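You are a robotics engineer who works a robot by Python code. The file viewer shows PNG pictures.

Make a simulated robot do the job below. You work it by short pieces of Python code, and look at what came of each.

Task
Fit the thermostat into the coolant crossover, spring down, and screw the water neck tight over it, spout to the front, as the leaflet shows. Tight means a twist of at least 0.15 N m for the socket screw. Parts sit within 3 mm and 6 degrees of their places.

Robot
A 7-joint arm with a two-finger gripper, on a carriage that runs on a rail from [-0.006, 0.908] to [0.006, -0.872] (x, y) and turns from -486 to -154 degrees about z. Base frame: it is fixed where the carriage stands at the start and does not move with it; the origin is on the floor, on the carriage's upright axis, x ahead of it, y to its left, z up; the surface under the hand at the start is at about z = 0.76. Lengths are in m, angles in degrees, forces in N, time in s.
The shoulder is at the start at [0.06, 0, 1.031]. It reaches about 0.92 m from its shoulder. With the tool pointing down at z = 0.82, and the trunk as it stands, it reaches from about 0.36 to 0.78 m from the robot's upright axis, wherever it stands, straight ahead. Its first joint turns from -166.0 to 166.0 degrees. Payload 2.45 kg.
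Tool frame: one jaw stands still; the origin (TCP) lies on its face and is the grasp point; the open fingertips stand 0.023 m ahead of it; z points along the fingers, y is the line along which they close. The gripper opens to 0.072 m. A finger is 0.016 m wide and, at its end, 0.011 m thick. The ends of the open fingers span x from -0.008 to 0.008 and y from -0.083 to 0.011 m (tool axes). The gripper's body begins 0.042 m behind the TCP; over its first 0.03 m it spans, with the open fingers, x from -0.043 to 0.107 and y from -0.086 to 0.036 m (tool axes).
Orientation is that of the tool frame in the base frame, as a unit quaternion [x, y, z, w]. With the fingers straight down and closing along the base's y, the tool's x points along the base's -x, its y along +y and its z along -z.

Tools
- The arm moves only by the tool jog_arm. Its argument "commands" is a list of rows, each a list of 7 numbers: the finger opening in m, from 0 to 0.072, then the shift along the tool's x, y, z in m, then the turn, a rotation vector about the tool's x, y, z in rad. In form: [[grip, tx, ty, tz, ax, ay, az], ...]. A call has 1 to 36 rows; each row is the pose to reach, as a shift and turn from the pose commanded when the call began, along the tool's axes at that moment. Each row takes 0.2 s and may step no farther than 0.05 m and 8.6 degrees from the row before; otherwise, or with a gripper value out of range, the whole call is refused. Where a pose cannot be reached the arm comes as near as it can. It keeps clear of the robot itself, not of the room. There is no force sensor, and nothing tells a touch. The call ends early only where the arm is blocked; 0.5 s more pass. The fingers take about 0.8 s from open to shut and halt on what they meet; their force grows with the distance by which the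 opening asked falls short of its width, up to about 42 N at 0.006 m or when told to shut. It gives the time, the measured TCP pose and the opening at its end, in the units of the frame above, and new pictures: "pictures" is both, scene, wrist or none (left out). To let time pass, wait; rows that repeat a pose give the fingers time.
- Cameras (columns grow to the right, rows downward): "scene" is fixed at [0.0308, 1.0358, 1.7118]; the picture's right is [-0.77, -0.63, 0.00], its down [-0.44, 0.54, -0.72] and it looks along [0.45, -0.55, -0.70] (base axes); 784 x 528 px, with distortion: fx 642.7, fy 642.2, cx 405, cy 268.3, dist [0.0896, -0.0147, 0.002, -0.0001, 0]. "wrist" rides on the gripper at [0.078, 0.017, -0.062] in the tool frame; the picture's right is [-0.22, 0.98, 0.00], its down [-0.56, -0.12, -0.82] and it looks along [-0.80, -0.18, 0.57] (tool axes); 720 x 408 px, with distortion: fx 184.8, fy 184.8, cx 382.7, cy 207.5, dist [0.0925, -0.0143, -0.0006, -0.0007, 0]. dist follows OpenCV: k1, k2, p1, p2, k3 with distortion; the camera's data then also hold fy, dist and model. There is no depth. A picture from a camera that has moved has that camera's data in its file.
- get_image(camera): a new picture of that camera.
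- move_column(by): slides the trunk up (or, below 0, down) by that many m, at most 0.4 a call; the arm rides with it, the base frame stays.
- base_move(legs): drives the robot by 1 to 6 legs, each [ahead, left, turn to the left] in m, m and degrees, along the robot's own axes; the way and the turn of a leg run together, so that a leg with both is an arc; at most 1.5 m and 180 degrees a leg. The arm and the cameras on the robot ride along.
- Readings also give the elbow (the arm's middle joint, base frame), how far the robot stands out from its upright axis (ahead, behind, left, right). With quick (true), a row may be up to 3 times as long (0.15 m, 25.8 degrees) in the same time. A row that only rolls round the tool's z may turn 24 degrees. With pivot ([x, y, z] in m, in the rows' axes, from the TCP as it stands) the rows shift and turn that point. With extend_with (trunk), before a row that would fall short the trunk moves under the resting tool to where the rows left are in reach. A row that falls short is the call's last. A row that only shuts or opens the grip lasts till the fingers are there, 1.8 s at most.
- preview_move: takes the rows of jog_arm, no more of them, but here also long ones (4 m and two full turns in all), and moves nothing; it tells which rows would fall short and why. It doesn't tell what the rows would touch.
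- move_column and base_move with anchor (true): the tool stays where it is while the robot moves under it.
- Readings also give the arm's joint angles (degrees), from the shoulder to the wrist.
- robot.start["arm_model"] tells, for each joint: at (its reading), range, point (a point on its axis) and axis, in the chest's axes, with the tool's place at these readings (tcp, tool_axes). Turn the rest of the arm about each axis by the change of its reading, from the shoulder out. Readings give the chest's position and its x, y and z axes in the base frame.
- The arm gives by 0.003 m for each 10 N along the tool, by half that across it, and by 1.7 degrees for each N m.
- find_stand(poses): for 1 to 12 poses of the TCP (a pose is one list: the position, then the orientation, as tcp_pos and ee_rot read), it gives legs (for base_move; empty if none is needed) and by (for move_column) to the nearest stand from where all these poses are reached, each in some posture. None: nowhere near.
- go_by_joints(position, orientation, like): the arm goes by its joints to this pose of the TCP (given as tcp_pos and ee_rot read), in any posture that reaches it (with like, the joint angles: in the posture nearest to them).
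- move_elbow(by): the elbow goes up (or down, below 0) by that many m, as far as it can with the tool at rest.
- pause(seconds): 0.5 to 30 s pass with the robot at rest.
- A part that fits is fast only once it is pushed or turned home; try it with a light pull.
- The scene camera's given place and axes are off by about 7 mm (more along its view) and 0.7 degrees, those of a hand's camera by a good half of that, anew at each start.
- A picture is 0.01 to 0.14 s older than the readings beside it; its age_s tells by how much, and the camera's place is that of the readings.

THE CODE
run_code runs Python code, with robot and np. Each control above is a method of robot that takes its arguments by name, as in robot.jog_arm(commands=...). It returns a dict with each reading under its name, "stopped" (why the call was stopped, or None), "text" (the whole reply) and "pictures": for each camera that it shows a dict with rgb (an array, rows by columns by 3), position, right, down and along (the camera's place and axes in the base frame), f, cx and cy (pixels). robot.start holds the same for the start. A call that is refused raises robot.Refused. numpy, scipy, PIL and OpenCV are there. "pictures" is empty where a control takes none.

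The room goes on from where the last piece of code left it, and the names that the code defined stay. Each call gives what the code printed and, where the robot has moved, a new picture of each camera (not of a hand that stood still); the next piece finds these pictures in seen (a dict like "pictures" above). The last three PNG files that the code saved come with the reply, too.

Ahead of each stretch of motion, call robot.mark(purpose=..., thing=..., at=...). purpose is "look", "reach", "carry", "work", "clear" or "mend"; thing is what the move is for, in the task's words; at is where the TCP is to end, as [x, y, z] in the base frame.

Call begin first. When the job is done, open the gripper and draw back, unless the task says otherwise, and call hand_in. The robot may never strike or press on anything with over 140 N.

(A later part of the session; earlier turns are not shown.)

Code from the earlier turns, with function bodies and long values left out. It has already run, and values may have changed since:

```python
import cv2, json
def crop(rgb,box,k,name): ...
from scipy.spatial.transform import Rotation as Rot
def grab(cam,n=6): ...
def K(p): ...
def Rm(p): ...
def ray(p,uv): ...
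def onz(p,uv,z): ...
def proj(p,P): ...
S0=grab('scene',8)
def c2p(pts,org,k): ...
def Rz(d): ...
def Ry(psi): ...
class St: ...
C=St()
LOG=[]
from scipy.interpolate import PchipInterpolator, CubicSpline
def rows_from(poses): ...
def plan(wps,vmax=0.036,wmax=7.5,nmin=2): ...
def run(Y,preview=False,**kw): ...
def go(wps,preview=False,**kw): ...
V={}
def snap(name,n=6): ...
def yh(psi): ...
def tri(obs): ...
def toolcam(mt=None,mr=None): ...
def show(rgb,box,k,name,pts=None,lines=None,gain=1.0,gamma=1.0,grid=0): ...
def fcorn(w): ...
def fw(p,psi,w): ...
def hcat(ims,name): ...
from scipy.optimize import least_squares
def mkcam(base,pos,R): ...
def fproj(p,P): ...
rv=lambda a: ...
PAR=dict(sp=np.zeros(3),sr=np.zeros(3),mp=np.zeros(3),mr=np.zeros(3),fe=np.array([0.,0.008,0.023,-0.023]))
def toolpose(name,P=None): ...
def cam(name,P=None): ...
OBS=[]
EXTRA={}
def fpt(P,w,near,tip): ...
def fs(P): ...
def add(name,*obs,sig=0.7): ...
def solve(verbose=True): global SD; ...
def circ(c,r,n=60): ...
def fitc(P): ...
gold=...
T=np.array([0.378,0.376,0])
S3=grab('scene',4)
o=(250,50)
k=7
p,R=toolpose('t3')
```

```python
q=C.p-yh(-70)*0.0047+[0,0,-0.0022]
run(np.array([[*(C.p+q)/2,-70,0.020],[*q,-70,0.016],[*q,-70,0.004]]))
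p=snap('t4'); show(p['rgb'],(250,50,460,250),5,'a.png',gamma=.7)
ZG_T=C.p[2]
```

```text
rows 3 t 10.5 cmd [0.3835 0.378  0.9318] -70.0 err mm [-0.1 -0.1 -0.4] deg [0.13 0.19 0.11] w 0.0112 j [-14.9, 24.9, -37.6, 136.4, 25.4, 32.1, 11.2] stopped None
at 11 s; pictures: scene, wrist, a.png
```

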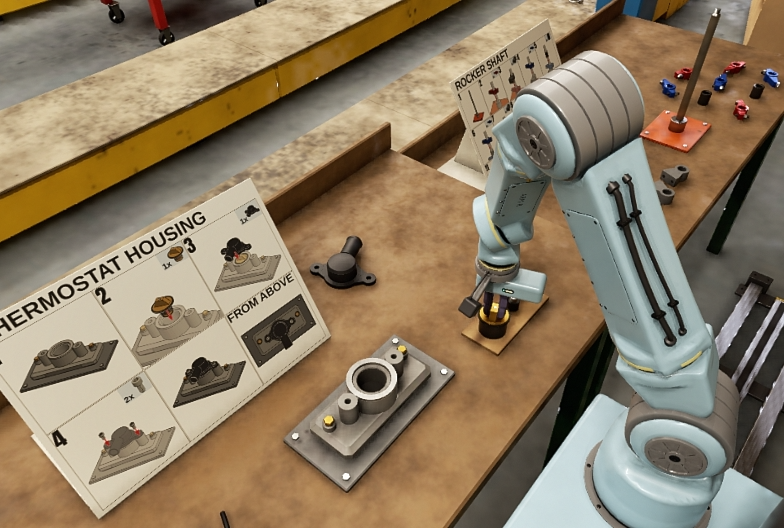

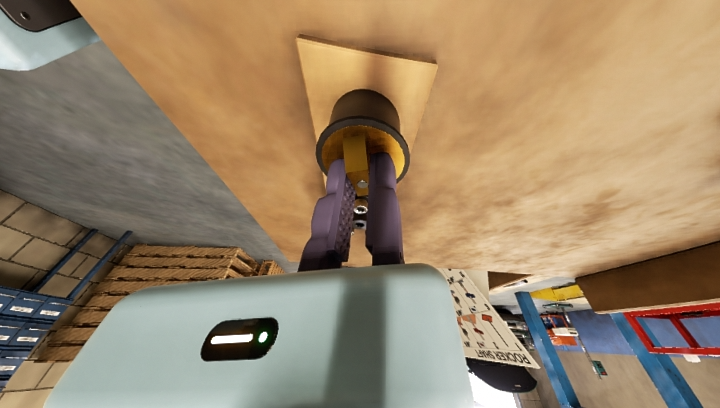

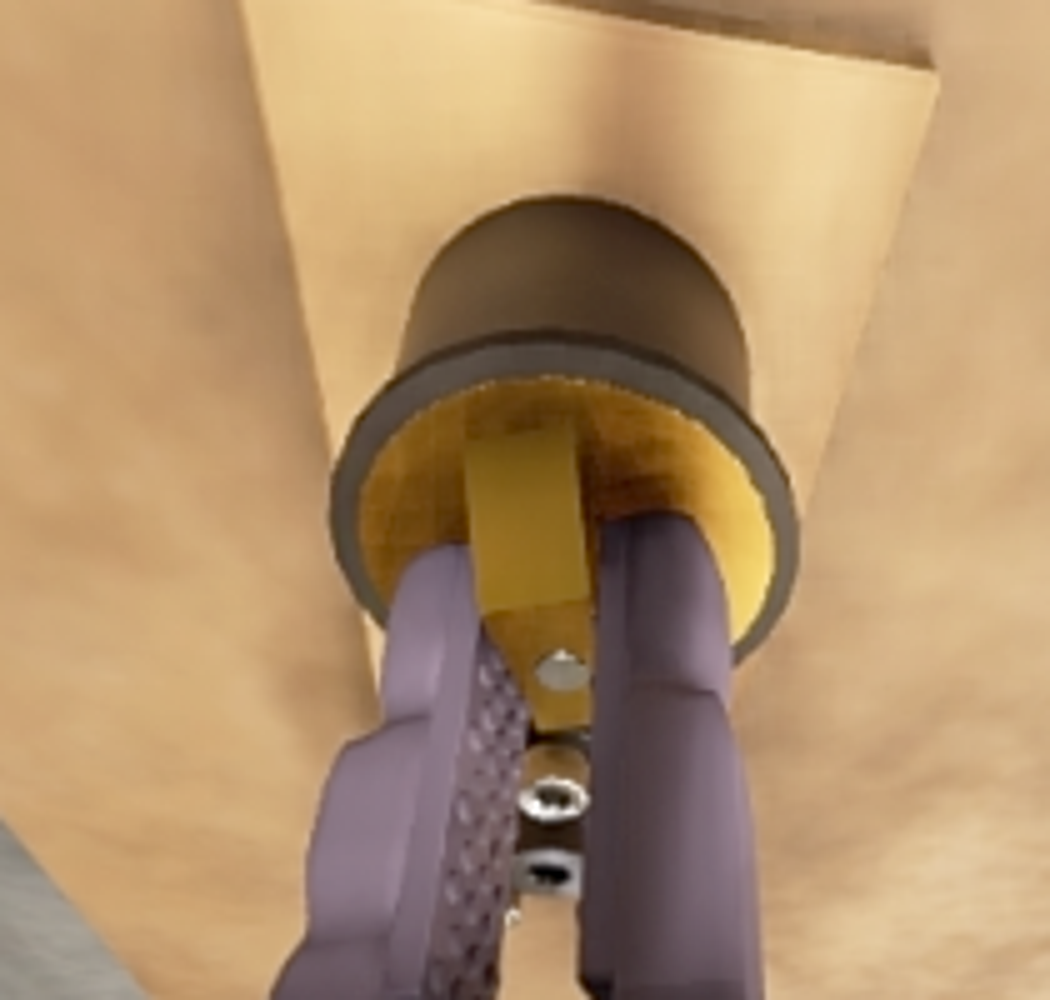

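```python
Sc=cam('S')
print('plate',onz(Sc,[(284,441),(347,491),(455,373),(394,334.5)],.869).mean(0))
for z in (.93,.935,.94): print('boss',onz(Sc,c2p([(385,640),(797,238),(600,438)],(305,330),9),z))
B=np.array([0.434,0.623,0])
tgt=B+yh(-90)*0.0058+[0,0,1.02]
wp=[(C.p+[0,0,0.045],-70,0.004),([0.392,0.42,1.015],-73,0.004),([0.425,0.55,1.025],-85,0.004),(tgt,-90,0.004)]
go(wp,preview=True)
robot.mark(purpose='carry',thing='thermostat',at=[0.44,0.623,0.96])
go(wp,vmax=0.028)
p=snap('c1'); show(p['rgb'],(220,0,500,220),5,'a.png',gamma=.7)
S4=grab('scene',4); show(S4['rgb'],(305,280,445,450),6,'b.png',gamma=.7)
```

```text
plate [0.4335 0.6216 0.869 ]
boss [[0.4381 0.6699 0.93  ]
 [0.4391 0.5663 0.93  ]
 [0.4375 0.6187 0.93  ]]
boss [[0.4355 0.6722 0.935 ]
 [0.4365 0.5693 0.935 ]
 [0.435  0.6214 0.935 ]]
boss [[0.4329 0.6745 0.94  ]
 [0.4339 0.5723 0.94  ]
 [0.4324 0.624  0.94  ]]
every row is in reach
rows 13 t 13.7 cmd [0.4398 0.623  1.02  ] -90.0 err mm [ 1.1 -0.1  0.2] deg [ 0.08 -0.08  0.08] w 0.0035 j [-59.9, 24.0, -48.9, 118.2, 9.3, 56.1, 72.0] stopped None
at 14 s; pictures: scene, wrist, a.png, b.png
```

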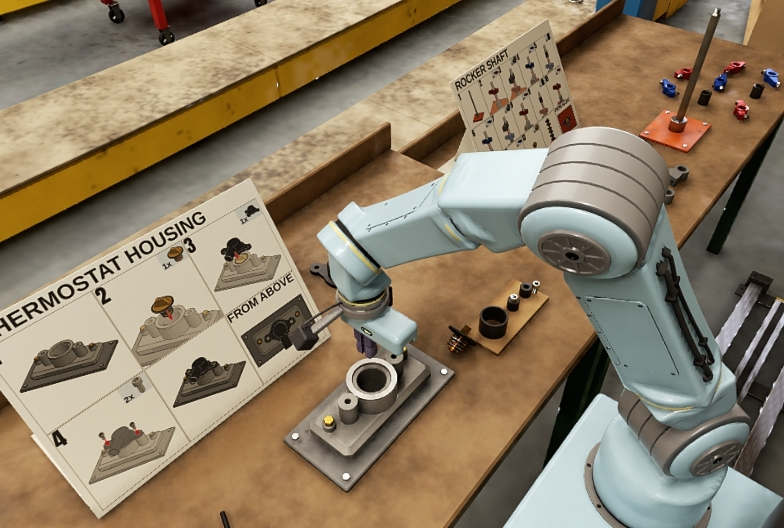

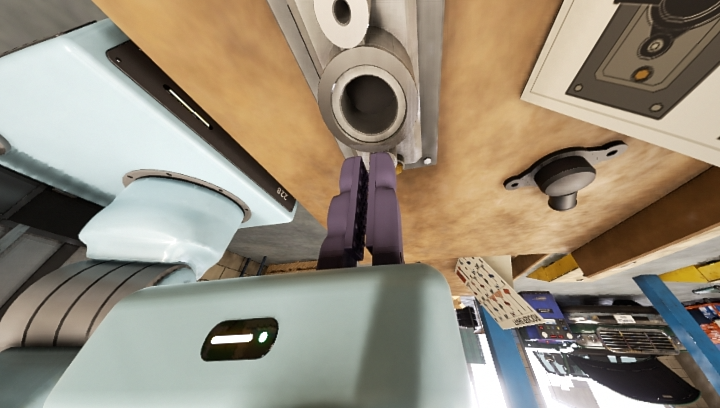

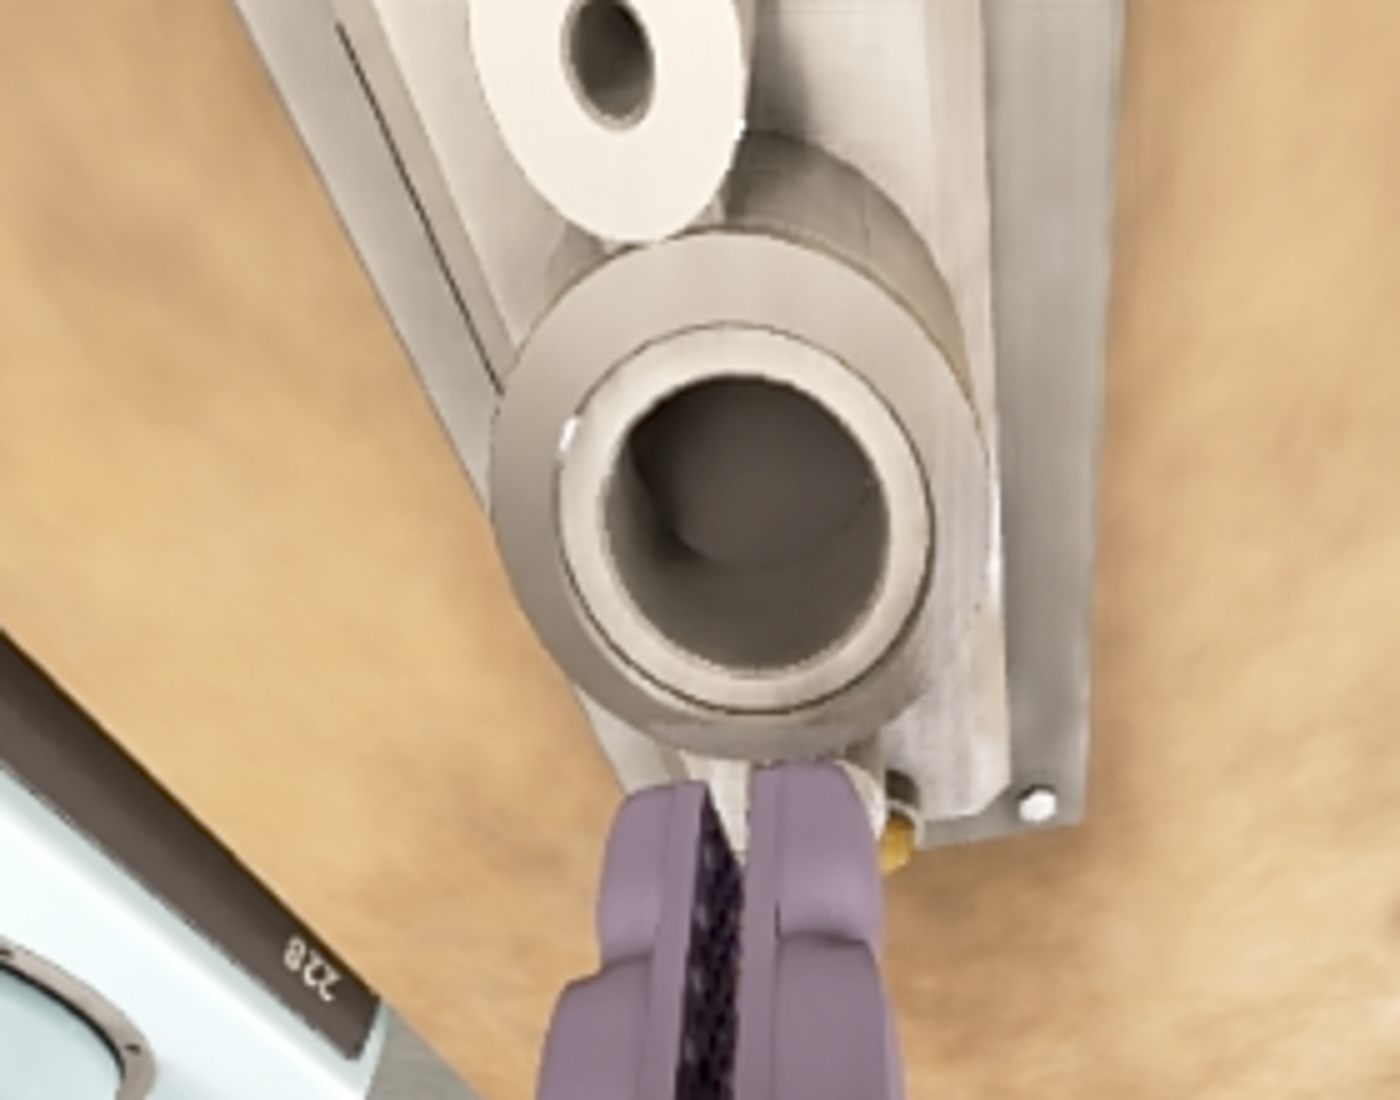

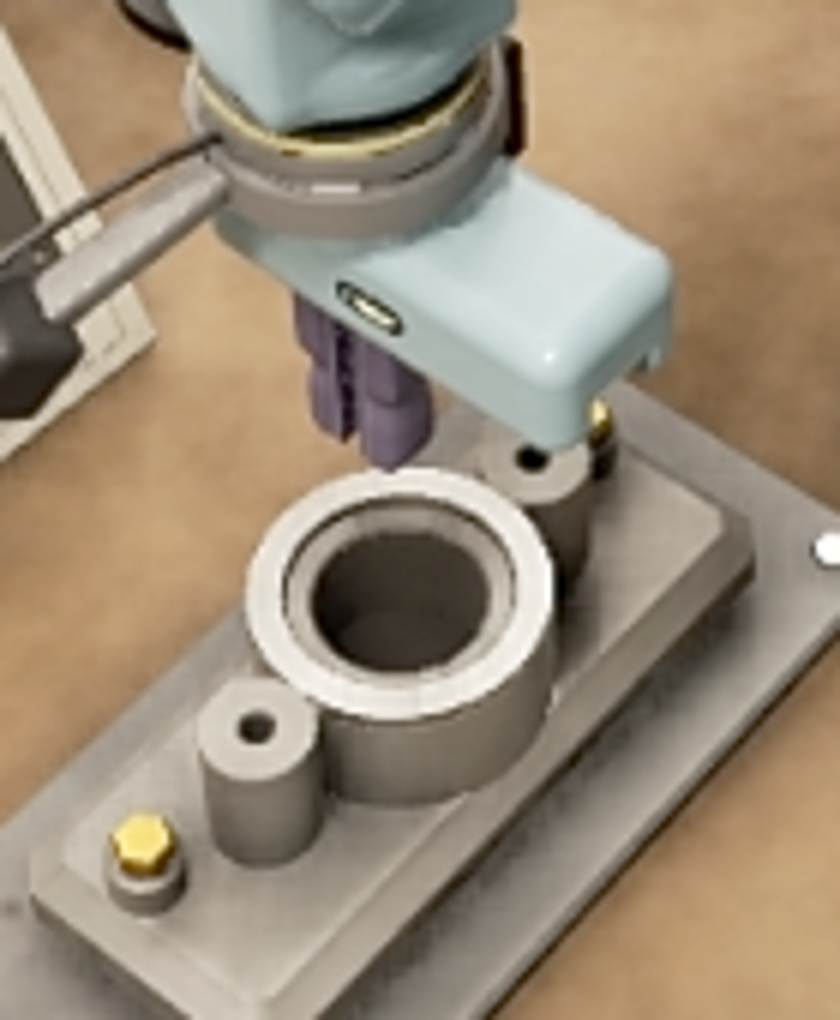

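```python
S4=grab('scene',12); show(S4['rgb'],(430,305,510,370),14,'a.png',gamma=.7)
show(S4['rgb'],(440,265,560,365),9,'b.png',gamma=.7)
print(onz(Sc,[(458,338)],.88))
sv=(C.p.copy(),C.psi,C.g)
C.p=np.array(LOG[-2][0]);C.psi=-70
Y=plan(wp,vmax=0.028); print(Y); print(set(Y[:,4]))
C.p,C.psi,C.g=sv
```

```text
[[0.4053 0.4385 0.88  ]]
[[  0.3835   0.378    0.9385 -70.       0.004 ]
 [  0.3835   0.378    0.9575 -70.       0.004 ]
 [  0.3837   0.3791   0.9825 -70.0737   0.004 ]
 [  0.3879   0.4005   1.0062 -71.5641   0.004 ]
 [  0.3937   0.4274   1.0163 -73.5998   0.004 ]
 [  0.4004   0.4543   1.0199 -76.0441   0.004 ]
 [  0.4081   0.4833   1.0226 -78.8955   0.004 ]
 [  0.4161   0.5134   1.0243 -81.8132   0.004 ]
 [  0.4234   0.5432   1.025  -84.457    0.004 ]
 [  0.4298   0.5721   1.0245 -86.6538   0.004 ]
 [  0.4354   0.5997   1.0225 -88.5415   0.004 ]
 [  0.4387   0.6172   1.0207 -89.6461   0.004 ]
 [  0.4398   0.623    1.02   -90.       0.004 ]]
{np.float64(0.004)}
at 14 s; pictures: a.png, b.png
```

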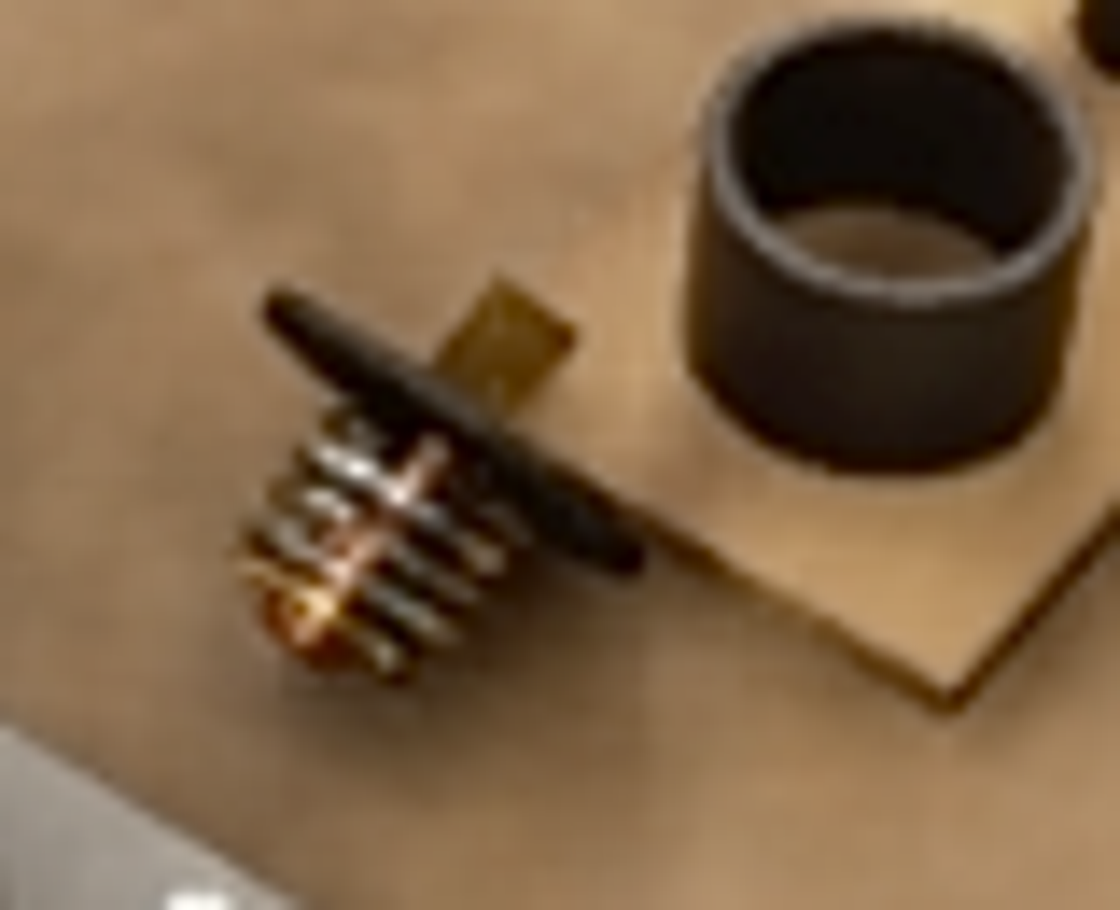

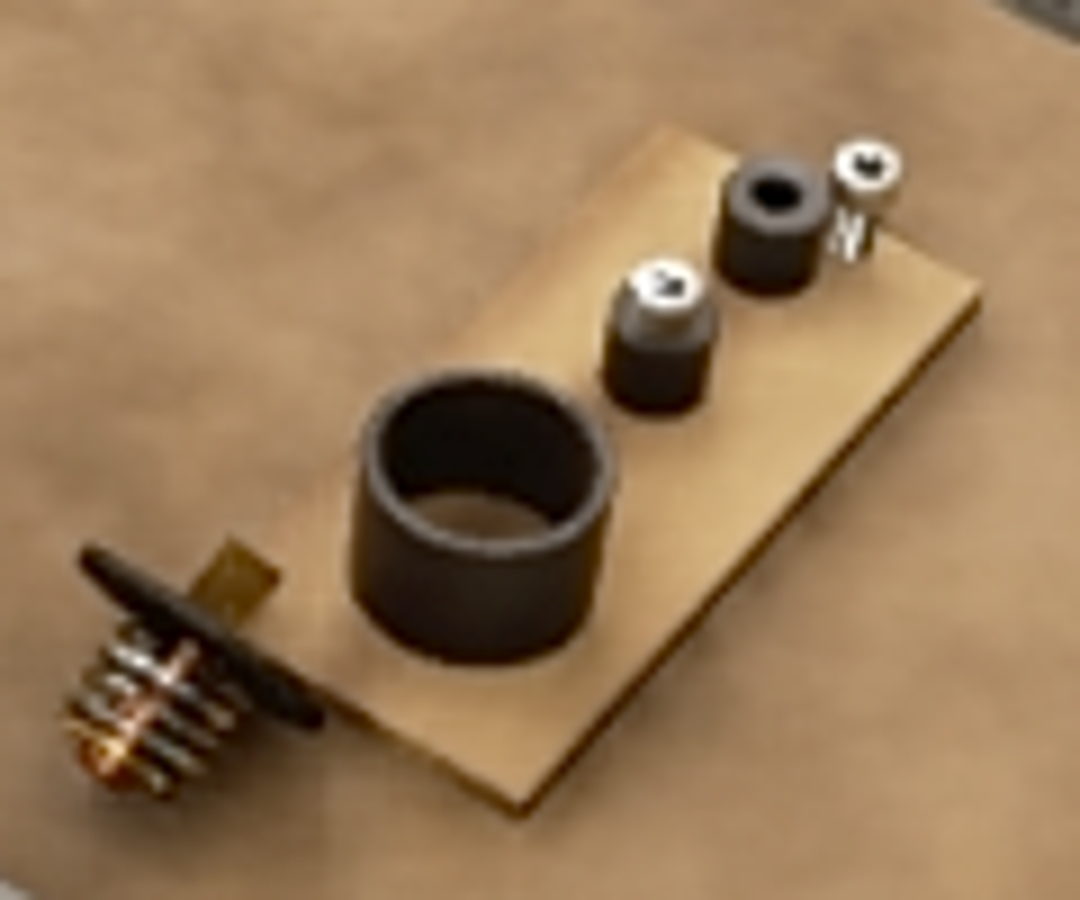

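```python
o=(220,0);k=5
c1=V['c1']
add('bossL',('S',c2p((385,640),(305,330),9)),('c1',c2p((609,56),o,k)))
add('boltA',('c1',c2p((1037,803),o,k)))
add('plateA',('c1',c2p((1083,822),o,k)))
show(c1['rgb'],(490,125,640,225),9,'a.png',gamma=.6)
show(c1['rgb'],(500,60,600,130),8,'b.png',gamma=1)
show(S0['rgb'],(335,345,410,415),16,'c.png',gamma=1)
```

```text
at 14 s; pictures: a.png, b.png, c.png
```

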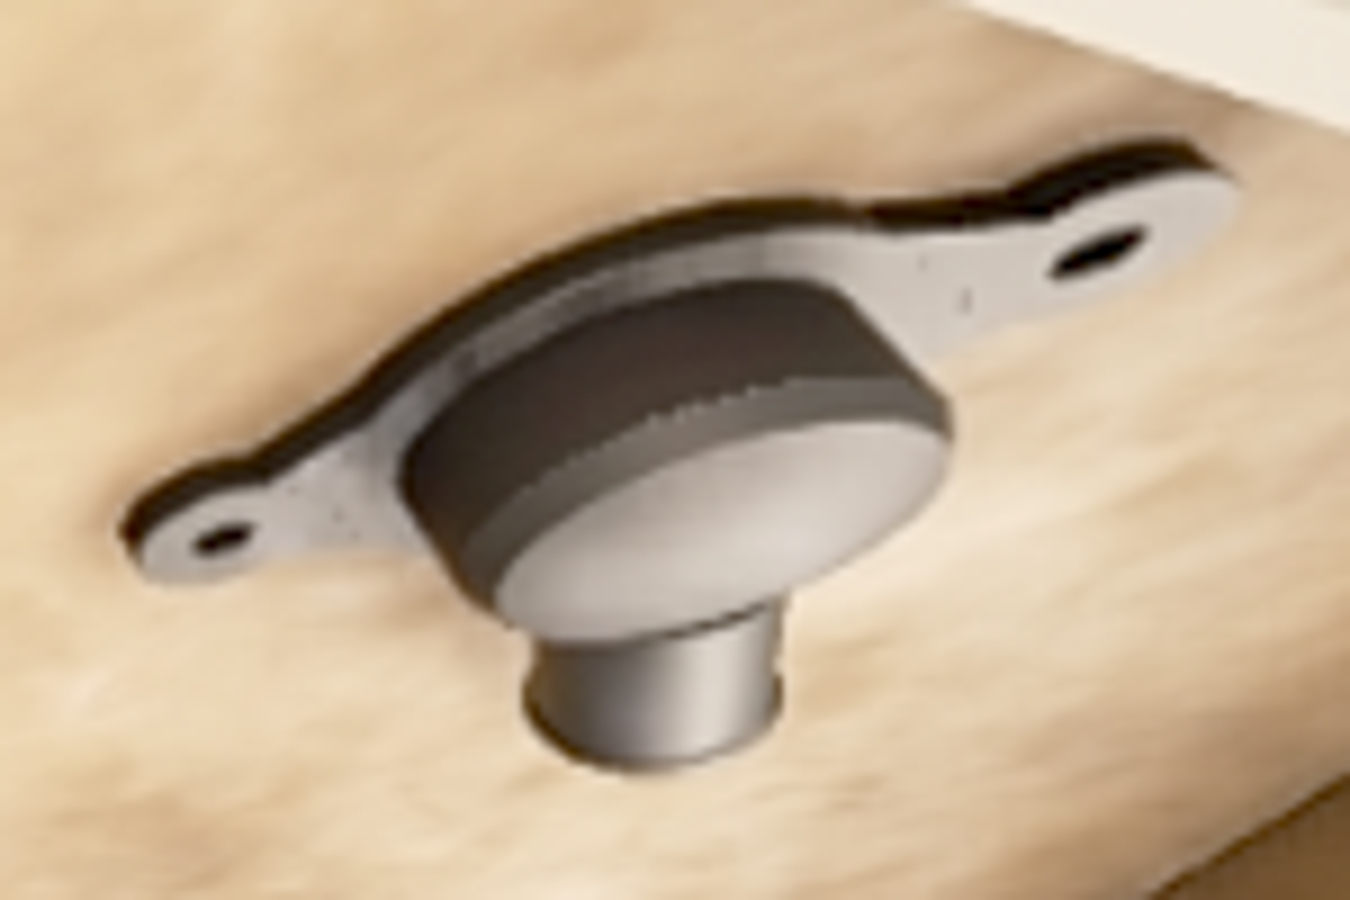

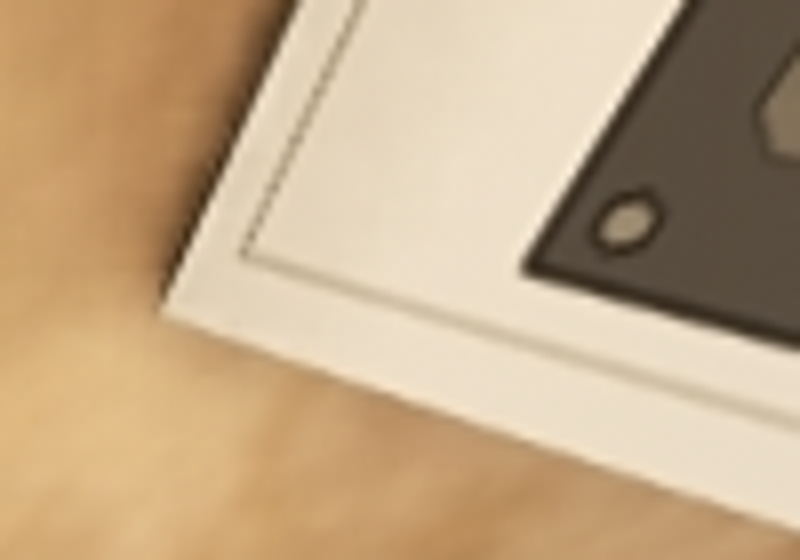

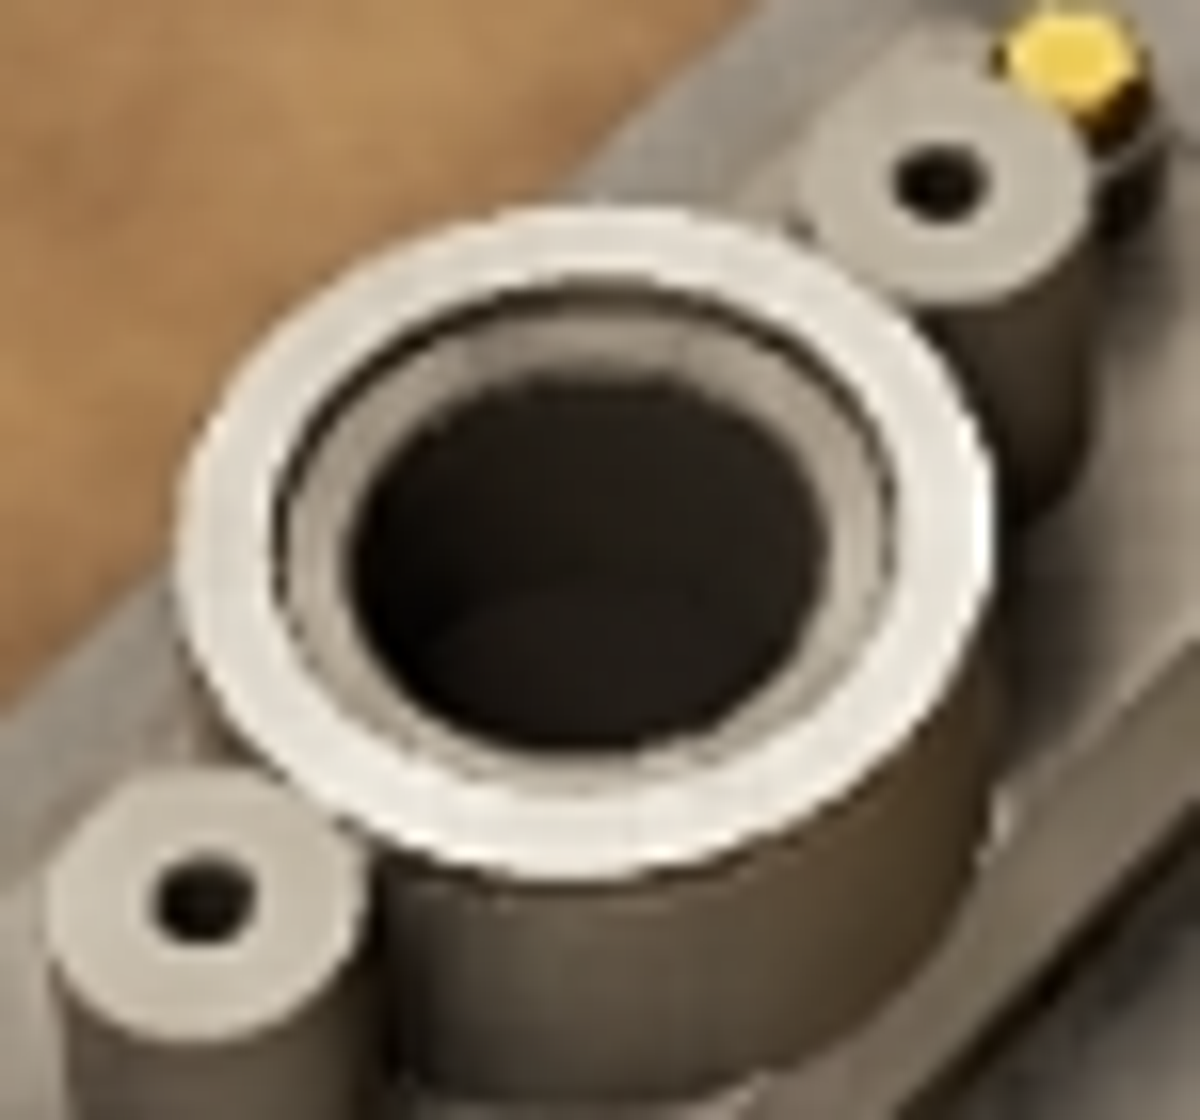

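```python
from scipy.ndimage import map_coordinates, gaussian_filter
add('nh1',('c1',c2p((224,538),(490,125),9)),sig=.4)
add('nh2',('c1',c2p((1098,253),(490,125),9)),sig=.4)
add('leafA',('c1',c2p((163,313),(500,60),8)))
OBS.append(('bossR','S',c2p((938,182),(335,345),16),.3)); PAR['x_bossR']=np.array([.4355,.569,.935])
def edges(rgb,pts,sign=0,w=3,closed=False):
    """subpixel edge along the normals of a polyline; sign>0: brighter toward left-normal"""
    g=gaussian_filter(np.log(rgb.astype(float).mean(2)+25),0.5) if False else gaussian_filter(rgb.astype(float).mean(2),0.5)
    pts=np.array(pts); t=np.gradient(pts,axis=0); t/=np.linalg.norm(t,axis=1)[:,None]; n=np.c_[-t[:,1],t[:,0]]
    cen=pts.mean(0); 
    if ((pts-cen)*n).sum()<0: n=-n     # outward
    s=np.arange(-w,w+.01,.1); out=[];st=[]
    for p,m in zip(pts,n):
        q=p+s[:,None]*m; v=map_coordinates(g,[q[:,1],q[:,0]],order=3,mode='nearest') if False else cv2.remap(g.astype(np.float32),q[:,0].astype(np.float32)[None],q[:,1].astype(np.float32)[None],cv2.INTER_CUBIC)[0]
        d=gaussian_filter(np.gradient(v)/.1,3); d=np.abs(d) if sign==0 else d*sign
        i=d.argmax(); out.append(q[i]); st.append(d[i] if 0<i<len(s)-1 else 0)
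    return np.array(out),np.array(st)
def radres(cm,uv,c,r):
    X=onz(cm,uv,c[2]); d=X[:,:2]-c[:2]; e=c[:2]+d/np.linalg.norm(d,axis=1)[:,None]*r
    tt=np.c_[-d[:,1],d[:,0],0*d[:,0]]; tt/=np.linalg.norm(tt,axis=1)[:,None]
    E=np.c_[e,np.full(len(e),c[2])]; a=fproj(cm,E); b=fproj(cm,E+tt*1e-4)-a; b/=np.linalg.norm(b,axis=1)[:,None]
    return (uv-a)[:,0]*b[:,1]-(uv-a)[:,1]*b[:,0]
PAR['x_bore']=np.array([.435,.621,.935]); PAR['r_bore']=np.array([.0385,.023,.004])
outS=c2p([(175,560),(200,450),(270,340),(400,245),(600,200),(760,228),(930,335),(995,510),(960,660),(850,785),(700,858),(560,880),(420,855),(215,700)],(335,345),16)
outC=c2p([(490,490),(505,390),(545,315),(600,262),(760,231),(860,270),(940,350),(985,460),(975,620),(910,705),(830,750),(700,752),(620,715),(545,640),(505,560)],(220,0),5)
inS=c2p([(347,565),(400,440),(500,385),(620,365),(740,405),(830,540),(790,660),(700,730),(580,755),(460,725),(375,650)],(335,345),16)
inC=c2p([(602,510),(625,430),(675,388),(735,373),(810,393),(868,450),(890,530),(872,605),(825,655),(760,672),(690,655),(630,600)],(220,0),5)
def ringres(P):
    c=P['x_bore']; r=P['r_bore']; c2=c-[0,0,r[2]]
    return np.r_[radres(cam('S',P),outS,c,r[0])/.6,radres(cam('c1',P),outC,c,r[0])/.8,radres(cam('S',P),inS,c2,r[1])/.6,radres(cam('c1',P),inC,c2,r[1])/.8,
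      ((P['x_bossL']+P['x_bossR'])/2-c)/.0002,(P['x_bossL'][2]-P['x_bossR'][2])/.0002,(P['x_nh1'][2]-P['x_nh2'][2])/.0002,
      (np.linalg.norm(P['x_bossL']-P['x_bossR'])-np.linalg.norm(P['x_nh1']-P['x_nh2']))/.0003]
EXTRA['ring']=ringres
solve()
print(np.linalg.norm(PAR['x_bossL']-PAR['x_bossR']))
Sc=cam('S')
for z in (.886,.889): print(onz(Sc,c2p([(265,298),(645,565),(455,432)],(430,305),14),z))
print(onz(Sc,c2p([(500,272),(578,335)],(430,305),14),.903), onz(Sc,c2p([(305,625)],(430,305),14),.877))
```

```text
res pri_mr [-0.3 -0.3 -1.6]
  res pri_fe [ 1.3 -1.1  0.1 -1.6]
  res pri_v_t1 [-0.8 -2.1  1.3  0.3  0.1  0.3]
sp [ 0.0011 -0.0005  0.0021] +- [3.7 2.4 3.5]
sr [-0.0059 -0.0042  0.0001] +- [2.7 3.5 2.8]
mp [-0.0054  0.0046  0.0015] +- [0.6 0.5 0.8]
mr [-0.0019 -0.0022 -0.0115] +- [2.8 3.1 3.4]
fe [ 0.0009  0.0074  0.0231 -0.0311] +- [0.3 0.2 0.5 0.7]
x_trayA [0.4161 0.2464 0.8661] +- [0.8 1.8 1.4]
x_trayB [0.3416 0.2446 0.8662] +- [1.  1.6 1.4]
x_screw1 [0.3784 0.3114 0.8961] +- [0.6 1.3 1.3]
x_plateA [0.5001 0.4925 0.8689] +- [0.8 1.2 2.2]
x_boltA [0.4871 0.5054 0.8723] +- [0.8 1.1 2.1]
x_nh1 [0.6255 0.4185 0.8694] +- [1.4 1.6 2.2]
x_nh2 [0.721  0.4594 0.8694] +- [1.7 1.4 2.2]
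x_leafA [0.5829 0.5627 0.8674] +- [1.3 1.3 2.7]
x_screw2 [0.3667 0.2554 0.8923] +- [0.7 2.7 1.9]
x_hold2 [0.3785 0.2694 0.8875] +- [0.7 2.8 2.2]
x_trayC [0.4146 0.4156 0.8661] +- [0.7 0.7 1.4]
x_trayD [0.3407 0.4149 0.8661] +- [0.8 0.8 1.4]
x_pin [0.3776 0.3758 0.9222] +- [0.5 1.6 1.7]
x_brA [0.3799 0.3869 0.9219] +- [0.5 0.8 1. ]
x_brB [0.3689 0.3831 0.9219] +- [0.5 0.9 1.1]
x_brC [0.3869 0.3686 0.9219] +- [0.5 0.8 1. ]
x_brF [0.3897 0.3602 0.9055] +- [0.6 0.9 1.4]
x_brD [0.3759 0.3645 0.9219] +- [0.5 0.9 1. ]
x_ftA [0.3769 0.3946 0.9055] +- [0.5 0.9 1.4]
x_ftB [0.3658 0.3915 0.9055] +- [0.6 1.  1.4]
x_bossL [0.4347 0.6732 0.9348] +- [0.7 0.7 1.4]
x_bossR [0.4361 0.5694 0.9348] +- [0.7 0.8 1.4]
x_bore [0.4353 0.6212 0.9348] +- [0.6 0.7 1.3]
r_bore [0.0377 0.0222 0.0041] +- [0.2 0.2 0.5]
0.10389140582961179
[[0.4304 0.4317 0.886 ]
 [0.3712 0.4366 0.886 ]
 [0.4003 0.4343 0.886 ]]
[[0.429  0.4339 0.889 ]
 [0.37   0.4388 0.889 ]
 [0.399  0.4364 0.889 ]]
[[0.4031 0.423  0.903 ]
 [0.3902 0.4252 0.903 ]] [[0.4007 0.4632 0.877 ]]
at 14 s; pictures: none, as the robot has not moved
```

```python
def RT(psi,tilt=0.): return Ry(psi)@Rot.from_euler('y',tilt,degrees=True).as_matrix()
C.t=0.
def plan(wps,vmax=0.036,wmax=7.5,nmin=2):
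    """wps: (pos,psi,grip[,tilt]); rows: x y z psi grip tilt"""
    X=np.array([[*C.p,C.psi,C.g,C.t]]+[[*w[0],w[1],w[2],w[3] if len(w)>3 else 0.] for w in wps],float)
    ang=lambda Y:np.hypot(np.diff(Y[:,3]),np.diff(Y[:,5]))
    d=np.maximum(np.linalg.norm(np.diff(X[:,:3],axis=0),axis=1)/vmax,ang(X)/wmax); d=np.maximum(d,1e-3)
    s=np.r_[0,np.cumsum(d)]; f=PchipInterpolator(s,X) 
    n=max(nmin,int(np.ceil(s[-1])))
    while True:
        u=np.arange(n+1)/n; a=min(0.5,2.5/n)
        v=np.where(u<a,u*u/(2*a),np.where(u>1-a,(1-a)-(1-u)**2/(2*a),u-a/2))/(1-a)
        Y=f(v*s[-1])
        if np.linalg.norm(np.diff(Y[:,:3],axis=0),axis=1).max()<=vmax*1.25 and ang(Y).max()<=min(8.4,wmax*1.12): break
        n+=1
    # the opening changes only in steps of 3.5 mm or more
    g=C.g; gs=Y[:,4].copy(); gend=X[-1,4]
    for i in range(1,len(Y)):
        if abs(gs[i]-gend)<0.0035 and abs(gend-g)>1e-9: g=gend
        elif abs(gs[i]-g)>=0.0035: g=round(gs[i],4)
        Y[i,4]=g
    return Y[1:]
def run(Y,preview=False,**kw):
    out=None; Y=np.array(Y,float)
    if Y.shape[1]==5: Y=np.c_[Y,np.full(len(Y),C.t)]
    for i in range(0,len(Y),36):
        y=Y[i:i+36]
        rows=rows_from([(q[4],q[:3],RT(q[3],q[5])) for q in y])
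        if preview: print(robot.preview_move(commands=rows)['text']); return
        out=robot.jog_arm(commands=rows,**kw)
        C.p=y[-1,:3].copy(); C.psi=y[-1,3]; C.t=y[-1,5]; C.R=RT(C.psi,C.t); C.g=y[-1,4]
        LOG.append((C.p.copy(),C.psi,np.array(out['tcp_pos']),np.array(out['ee_rot'])))
        e=Rot.from_matrix(Rot.from_quat(out['ee_rot']).as_matrix()@C.R.T).as_rotvec(degrees=True)
        print('rows',len(y),'t',out['time_s'],'cmd',C.p,round(C.psi,2),round(C.t,1),'err mm',np.round((np.array(out['tcp_pos'])-C.p)*1e3,1),'deg',np.round(e,2),'w',out['width'],'j',out['joint angles'],'stopped',out['stopped'])
        if out['stopped']: print(out['text']); break
    return out
Rg=RT(-94.7,34); bc=np.array([0.3987,0.427,0.892])
tgt=bc+0.011*Rg[:,1]-0.063*Rg[:,2]
wp=[([0.42,0.47,1.0],-93,0.024,24),(tgt,-94.7,0.024,34)]
print(tgt); go(wp,preview=True)
robot.mark(purpose='mend',thing='thermostat',at=list(bc+0.006*Rg[:,1]-0.02*Rg[:,2]))
go(wp,vmax=0.03)
p=snap('m1'); show(p['rgb'],(250,20,460,240),6,'a.png',gamma=.7)
S5=grab('scene',4); show(S5['rgb'],(430,250,560,370),8,'b.png',gamma=.7)
```

```text
[0.4068 0.391  0.9442]
every row is in reach
rows 10 t 16.2 cmd [0.4068 0.391  0.9442] -94.7 34.0 err mm [-0.1  0.  -0. ] deg [-0.11 -0.11  0.09] w 0.0241 j [0.2, 31.7, -35.3, 128.5, 35.8, 72.3, -3.5] stopped None
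at 16 s; pictures: scene, wrist, a.png, b.png
```

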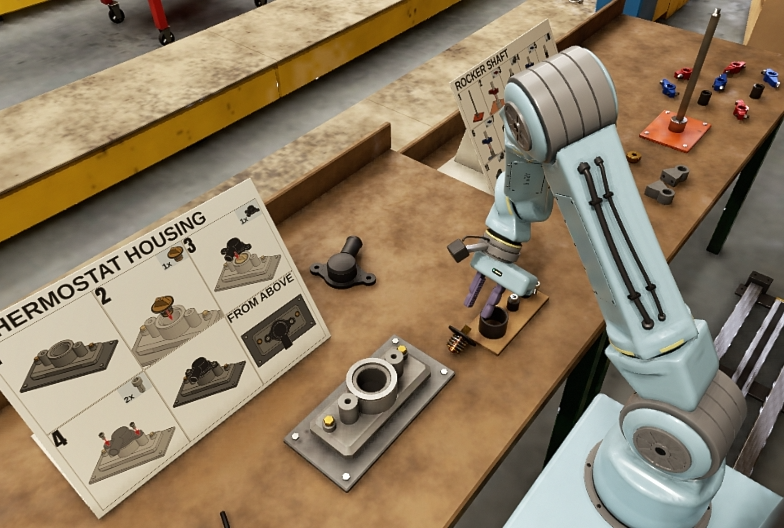

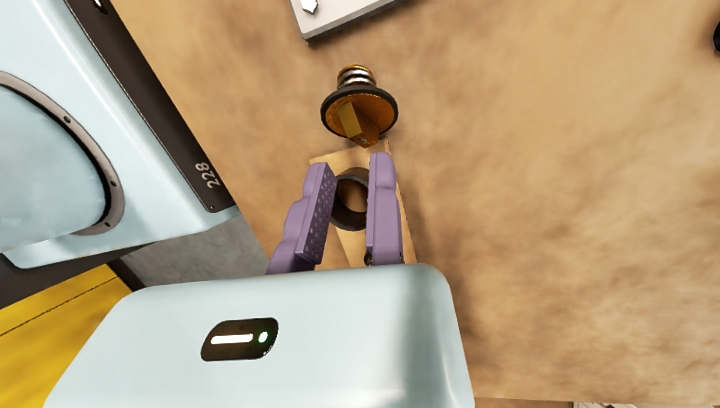

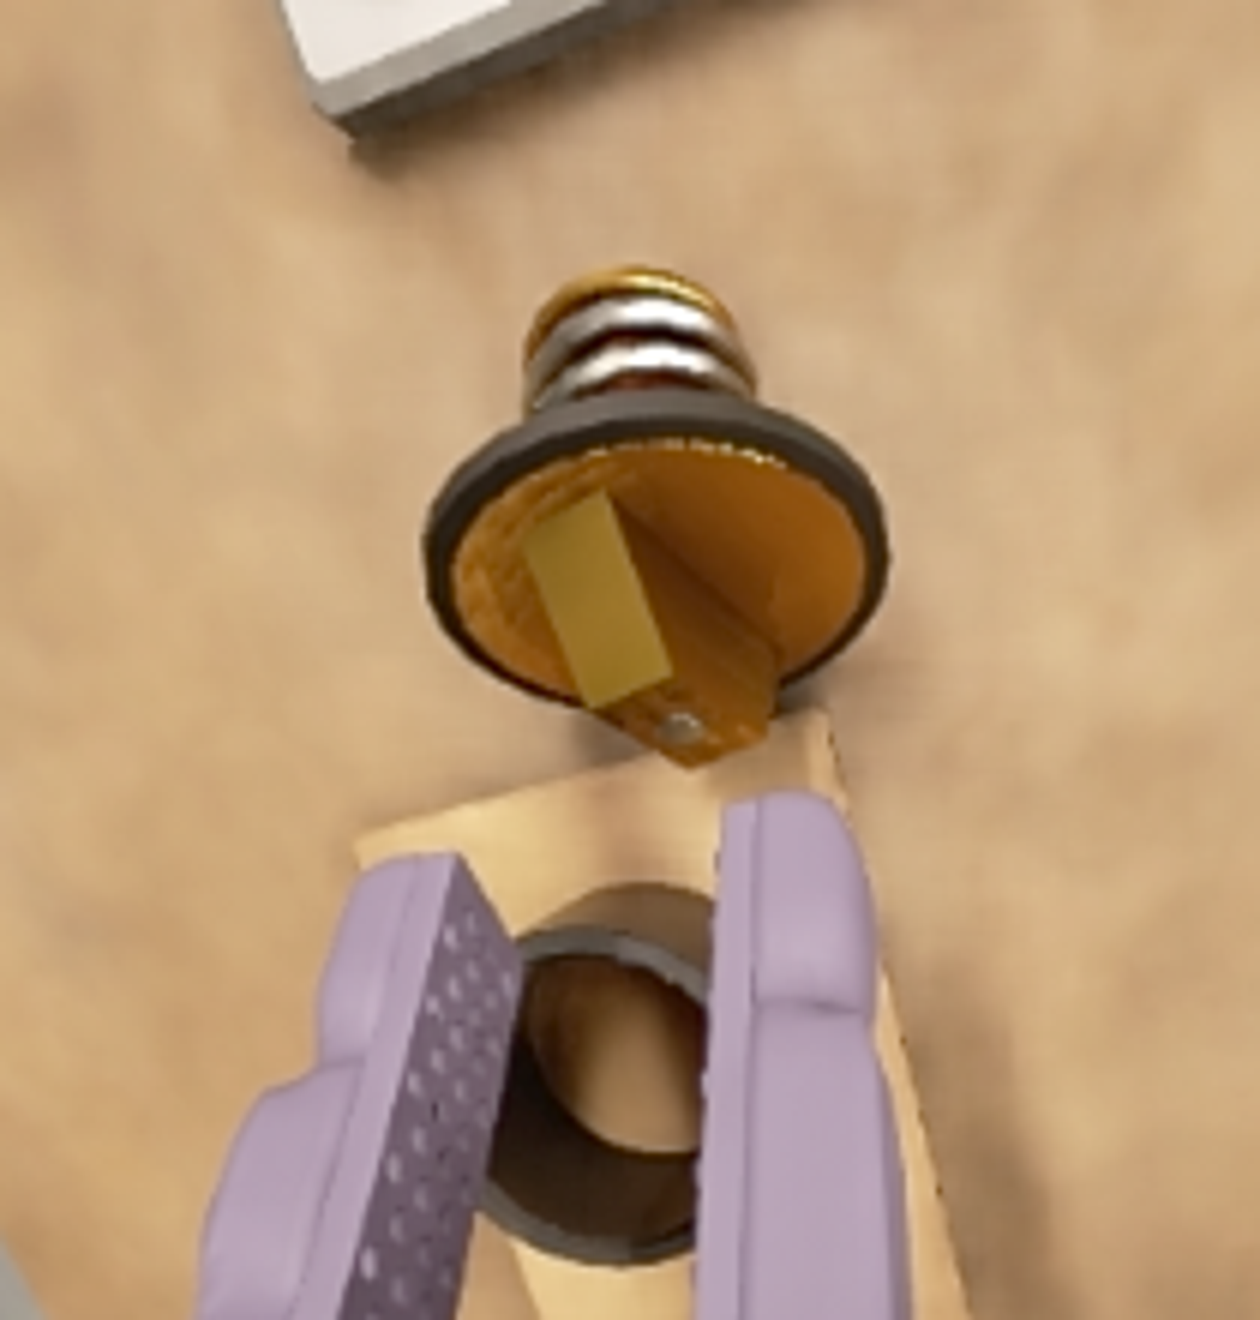

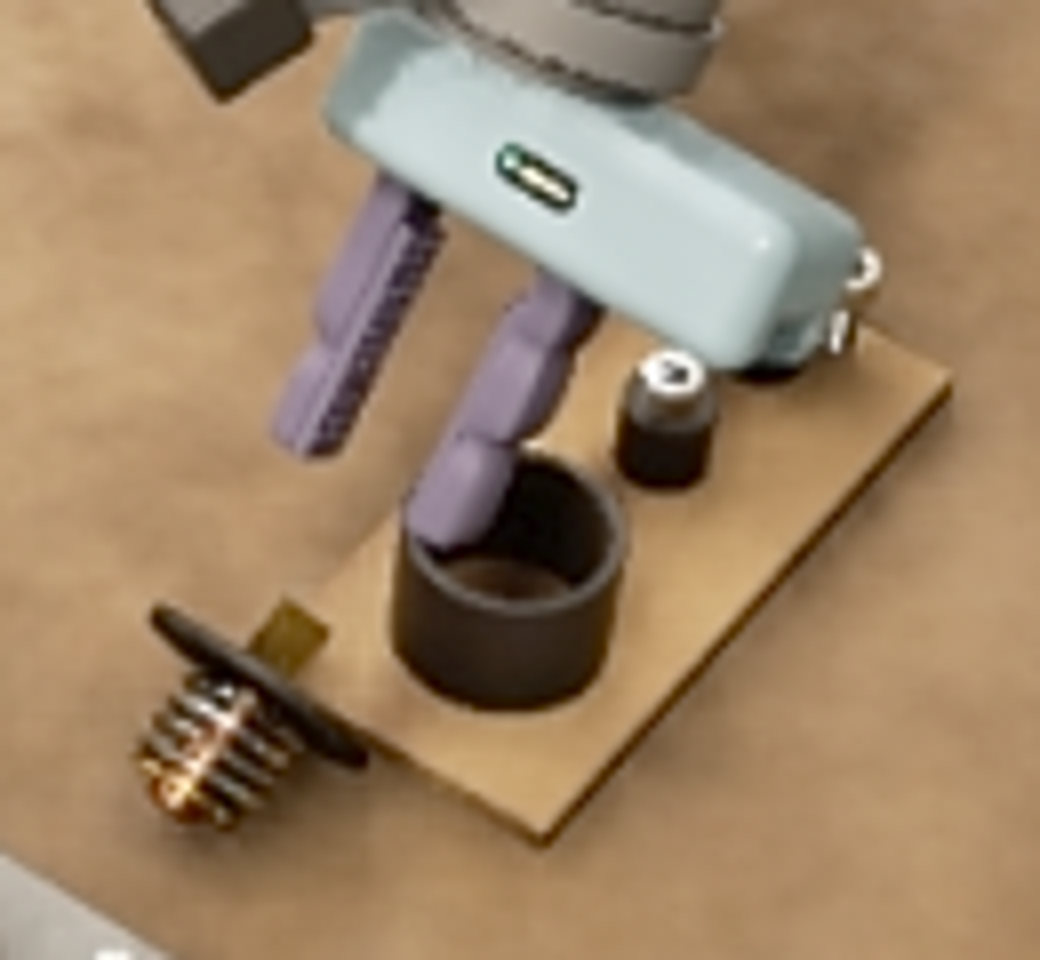

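```python
o=(250,20);k=6
add('trayC',('m1',c2p((826,708),o,k)),sig=1)
add('trayD',('m1',c2p((356,848),o,k)),sig=1)
add('plateB',('m1',c2p((314,107),o,k)),('S',(455,372.5)),sig=1)
solve(False); print(PAR['mp'],PAR['mr'],PAR['v_m1'],PAR['x_trayC'])
a_,b_,h_,f_=.0099,.0059,.0164,.0187
TM=dict(A=[a_,b_,-h_],B=[a_,-b_,-h_],C=[-a_,b_,-h_],D=[-a_,-b_,-h_],fA=[f_,b_,0],fB=[f_,-b_,0],fC=[-f_,b_,0],pin=[0,0,-h_-.0005],tip=[0,0,.036])
def fit_obj(obs,p0,R0_,extra=None):
    def res(x):
        R=rv(x[3:])@R0_; r=[(fproj(cm,x[:3]+R@np.array(m))[0]-uv)/s for cm,m,uv,s in obs]
        if extra: r.append(np.atleast_1d(extra(x[:3],R)))
        return np.concatenate(r)
    o=least_squares(res,np.r_[p0,0,0,0],x_scale=[.001]*3+[.01]*3)
    print('res',np.round(o.fun,1)); print('sd',np.sqrt(np.diag(np.linalg.inv(o.jac.T@o.jac)))*[1e3,1e3,1e3,57,57,57])
    return o.x[:3],rv(o.x[3:])@R0_
cm=cam('m1');Sc=cam('S')
ob=[(cm,TM[n],c2p(uv,o,k),.6) for n,uv in dict(A=(672,678),B=(592,708),C=(768,738),D=(692,768),fA=(606,490),fB=(523,535),fC=(778,648),pin=(681,727)).items()]
ob+=[(Sc,TM['A'],c2p((500,272),(430,305),14),.5),(Sc,TM['B'],c2p((578,335),(430,305),14),.5),(Sc,[0,0,.0015],c2p((455,432),(430,305),14),.5)]
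tp,tR=fit_obj(ob,[.3995,.4355,.888],RT(-94.7,64))
print(tp,tR, 'pitch',np.degrees(np.arccos(-tR[2,2])))
def tlines(p,R,cm):
    L=[circ([0,0,0],.0241),circ([0,0,0],.0285),circ([0,0,.003],.0285),circ([0,0,.029],.016),[TM[n] for n in 'A B D C A fA fB B'.split()]]
    return [fproj(cm,p+np.array(l)@R.T) for l in L]
show(V['m1']['rgb'],(300,50,420,170),9,'a.png',lines=tlines(tp,tR,cm),gamma=.7)
show(S4['rgb'],(430,305,510,370),12,'b.png',lines=tlines(tp,tR,Sc),gamma=.7)
```

```text
[-0.0054  0.0046  0.0016] [-0.0019 -0.002  -0.0119] [ 0.0001  0.0001 -0.0001  0.     -0.0001 -0.0001] [0.4145 0.4156 0.866 ]
res [ 0.9 -0.8 -0.1  1.  -0.8  0.4 -1.   0.4  0.2 -0.7 -0.6 -0.1  1.2 -0.8
  0.5  0.9  0.1  0.5  0.6 -0.3 -0.3  0.8]
sd [0.2601 0.1771 0.5794 0.8377 0.9317 0.8511]
[0.4005 0.4328 0.8853] [[-0.2788  0.9595  0.041 ]
 [ 0.4523  0.0936  0.8869]
 [ 0.8471  0.2659 -0.4601]] pitch 62.606736566426335
at 16 s; pictures: a.png, b.png
```

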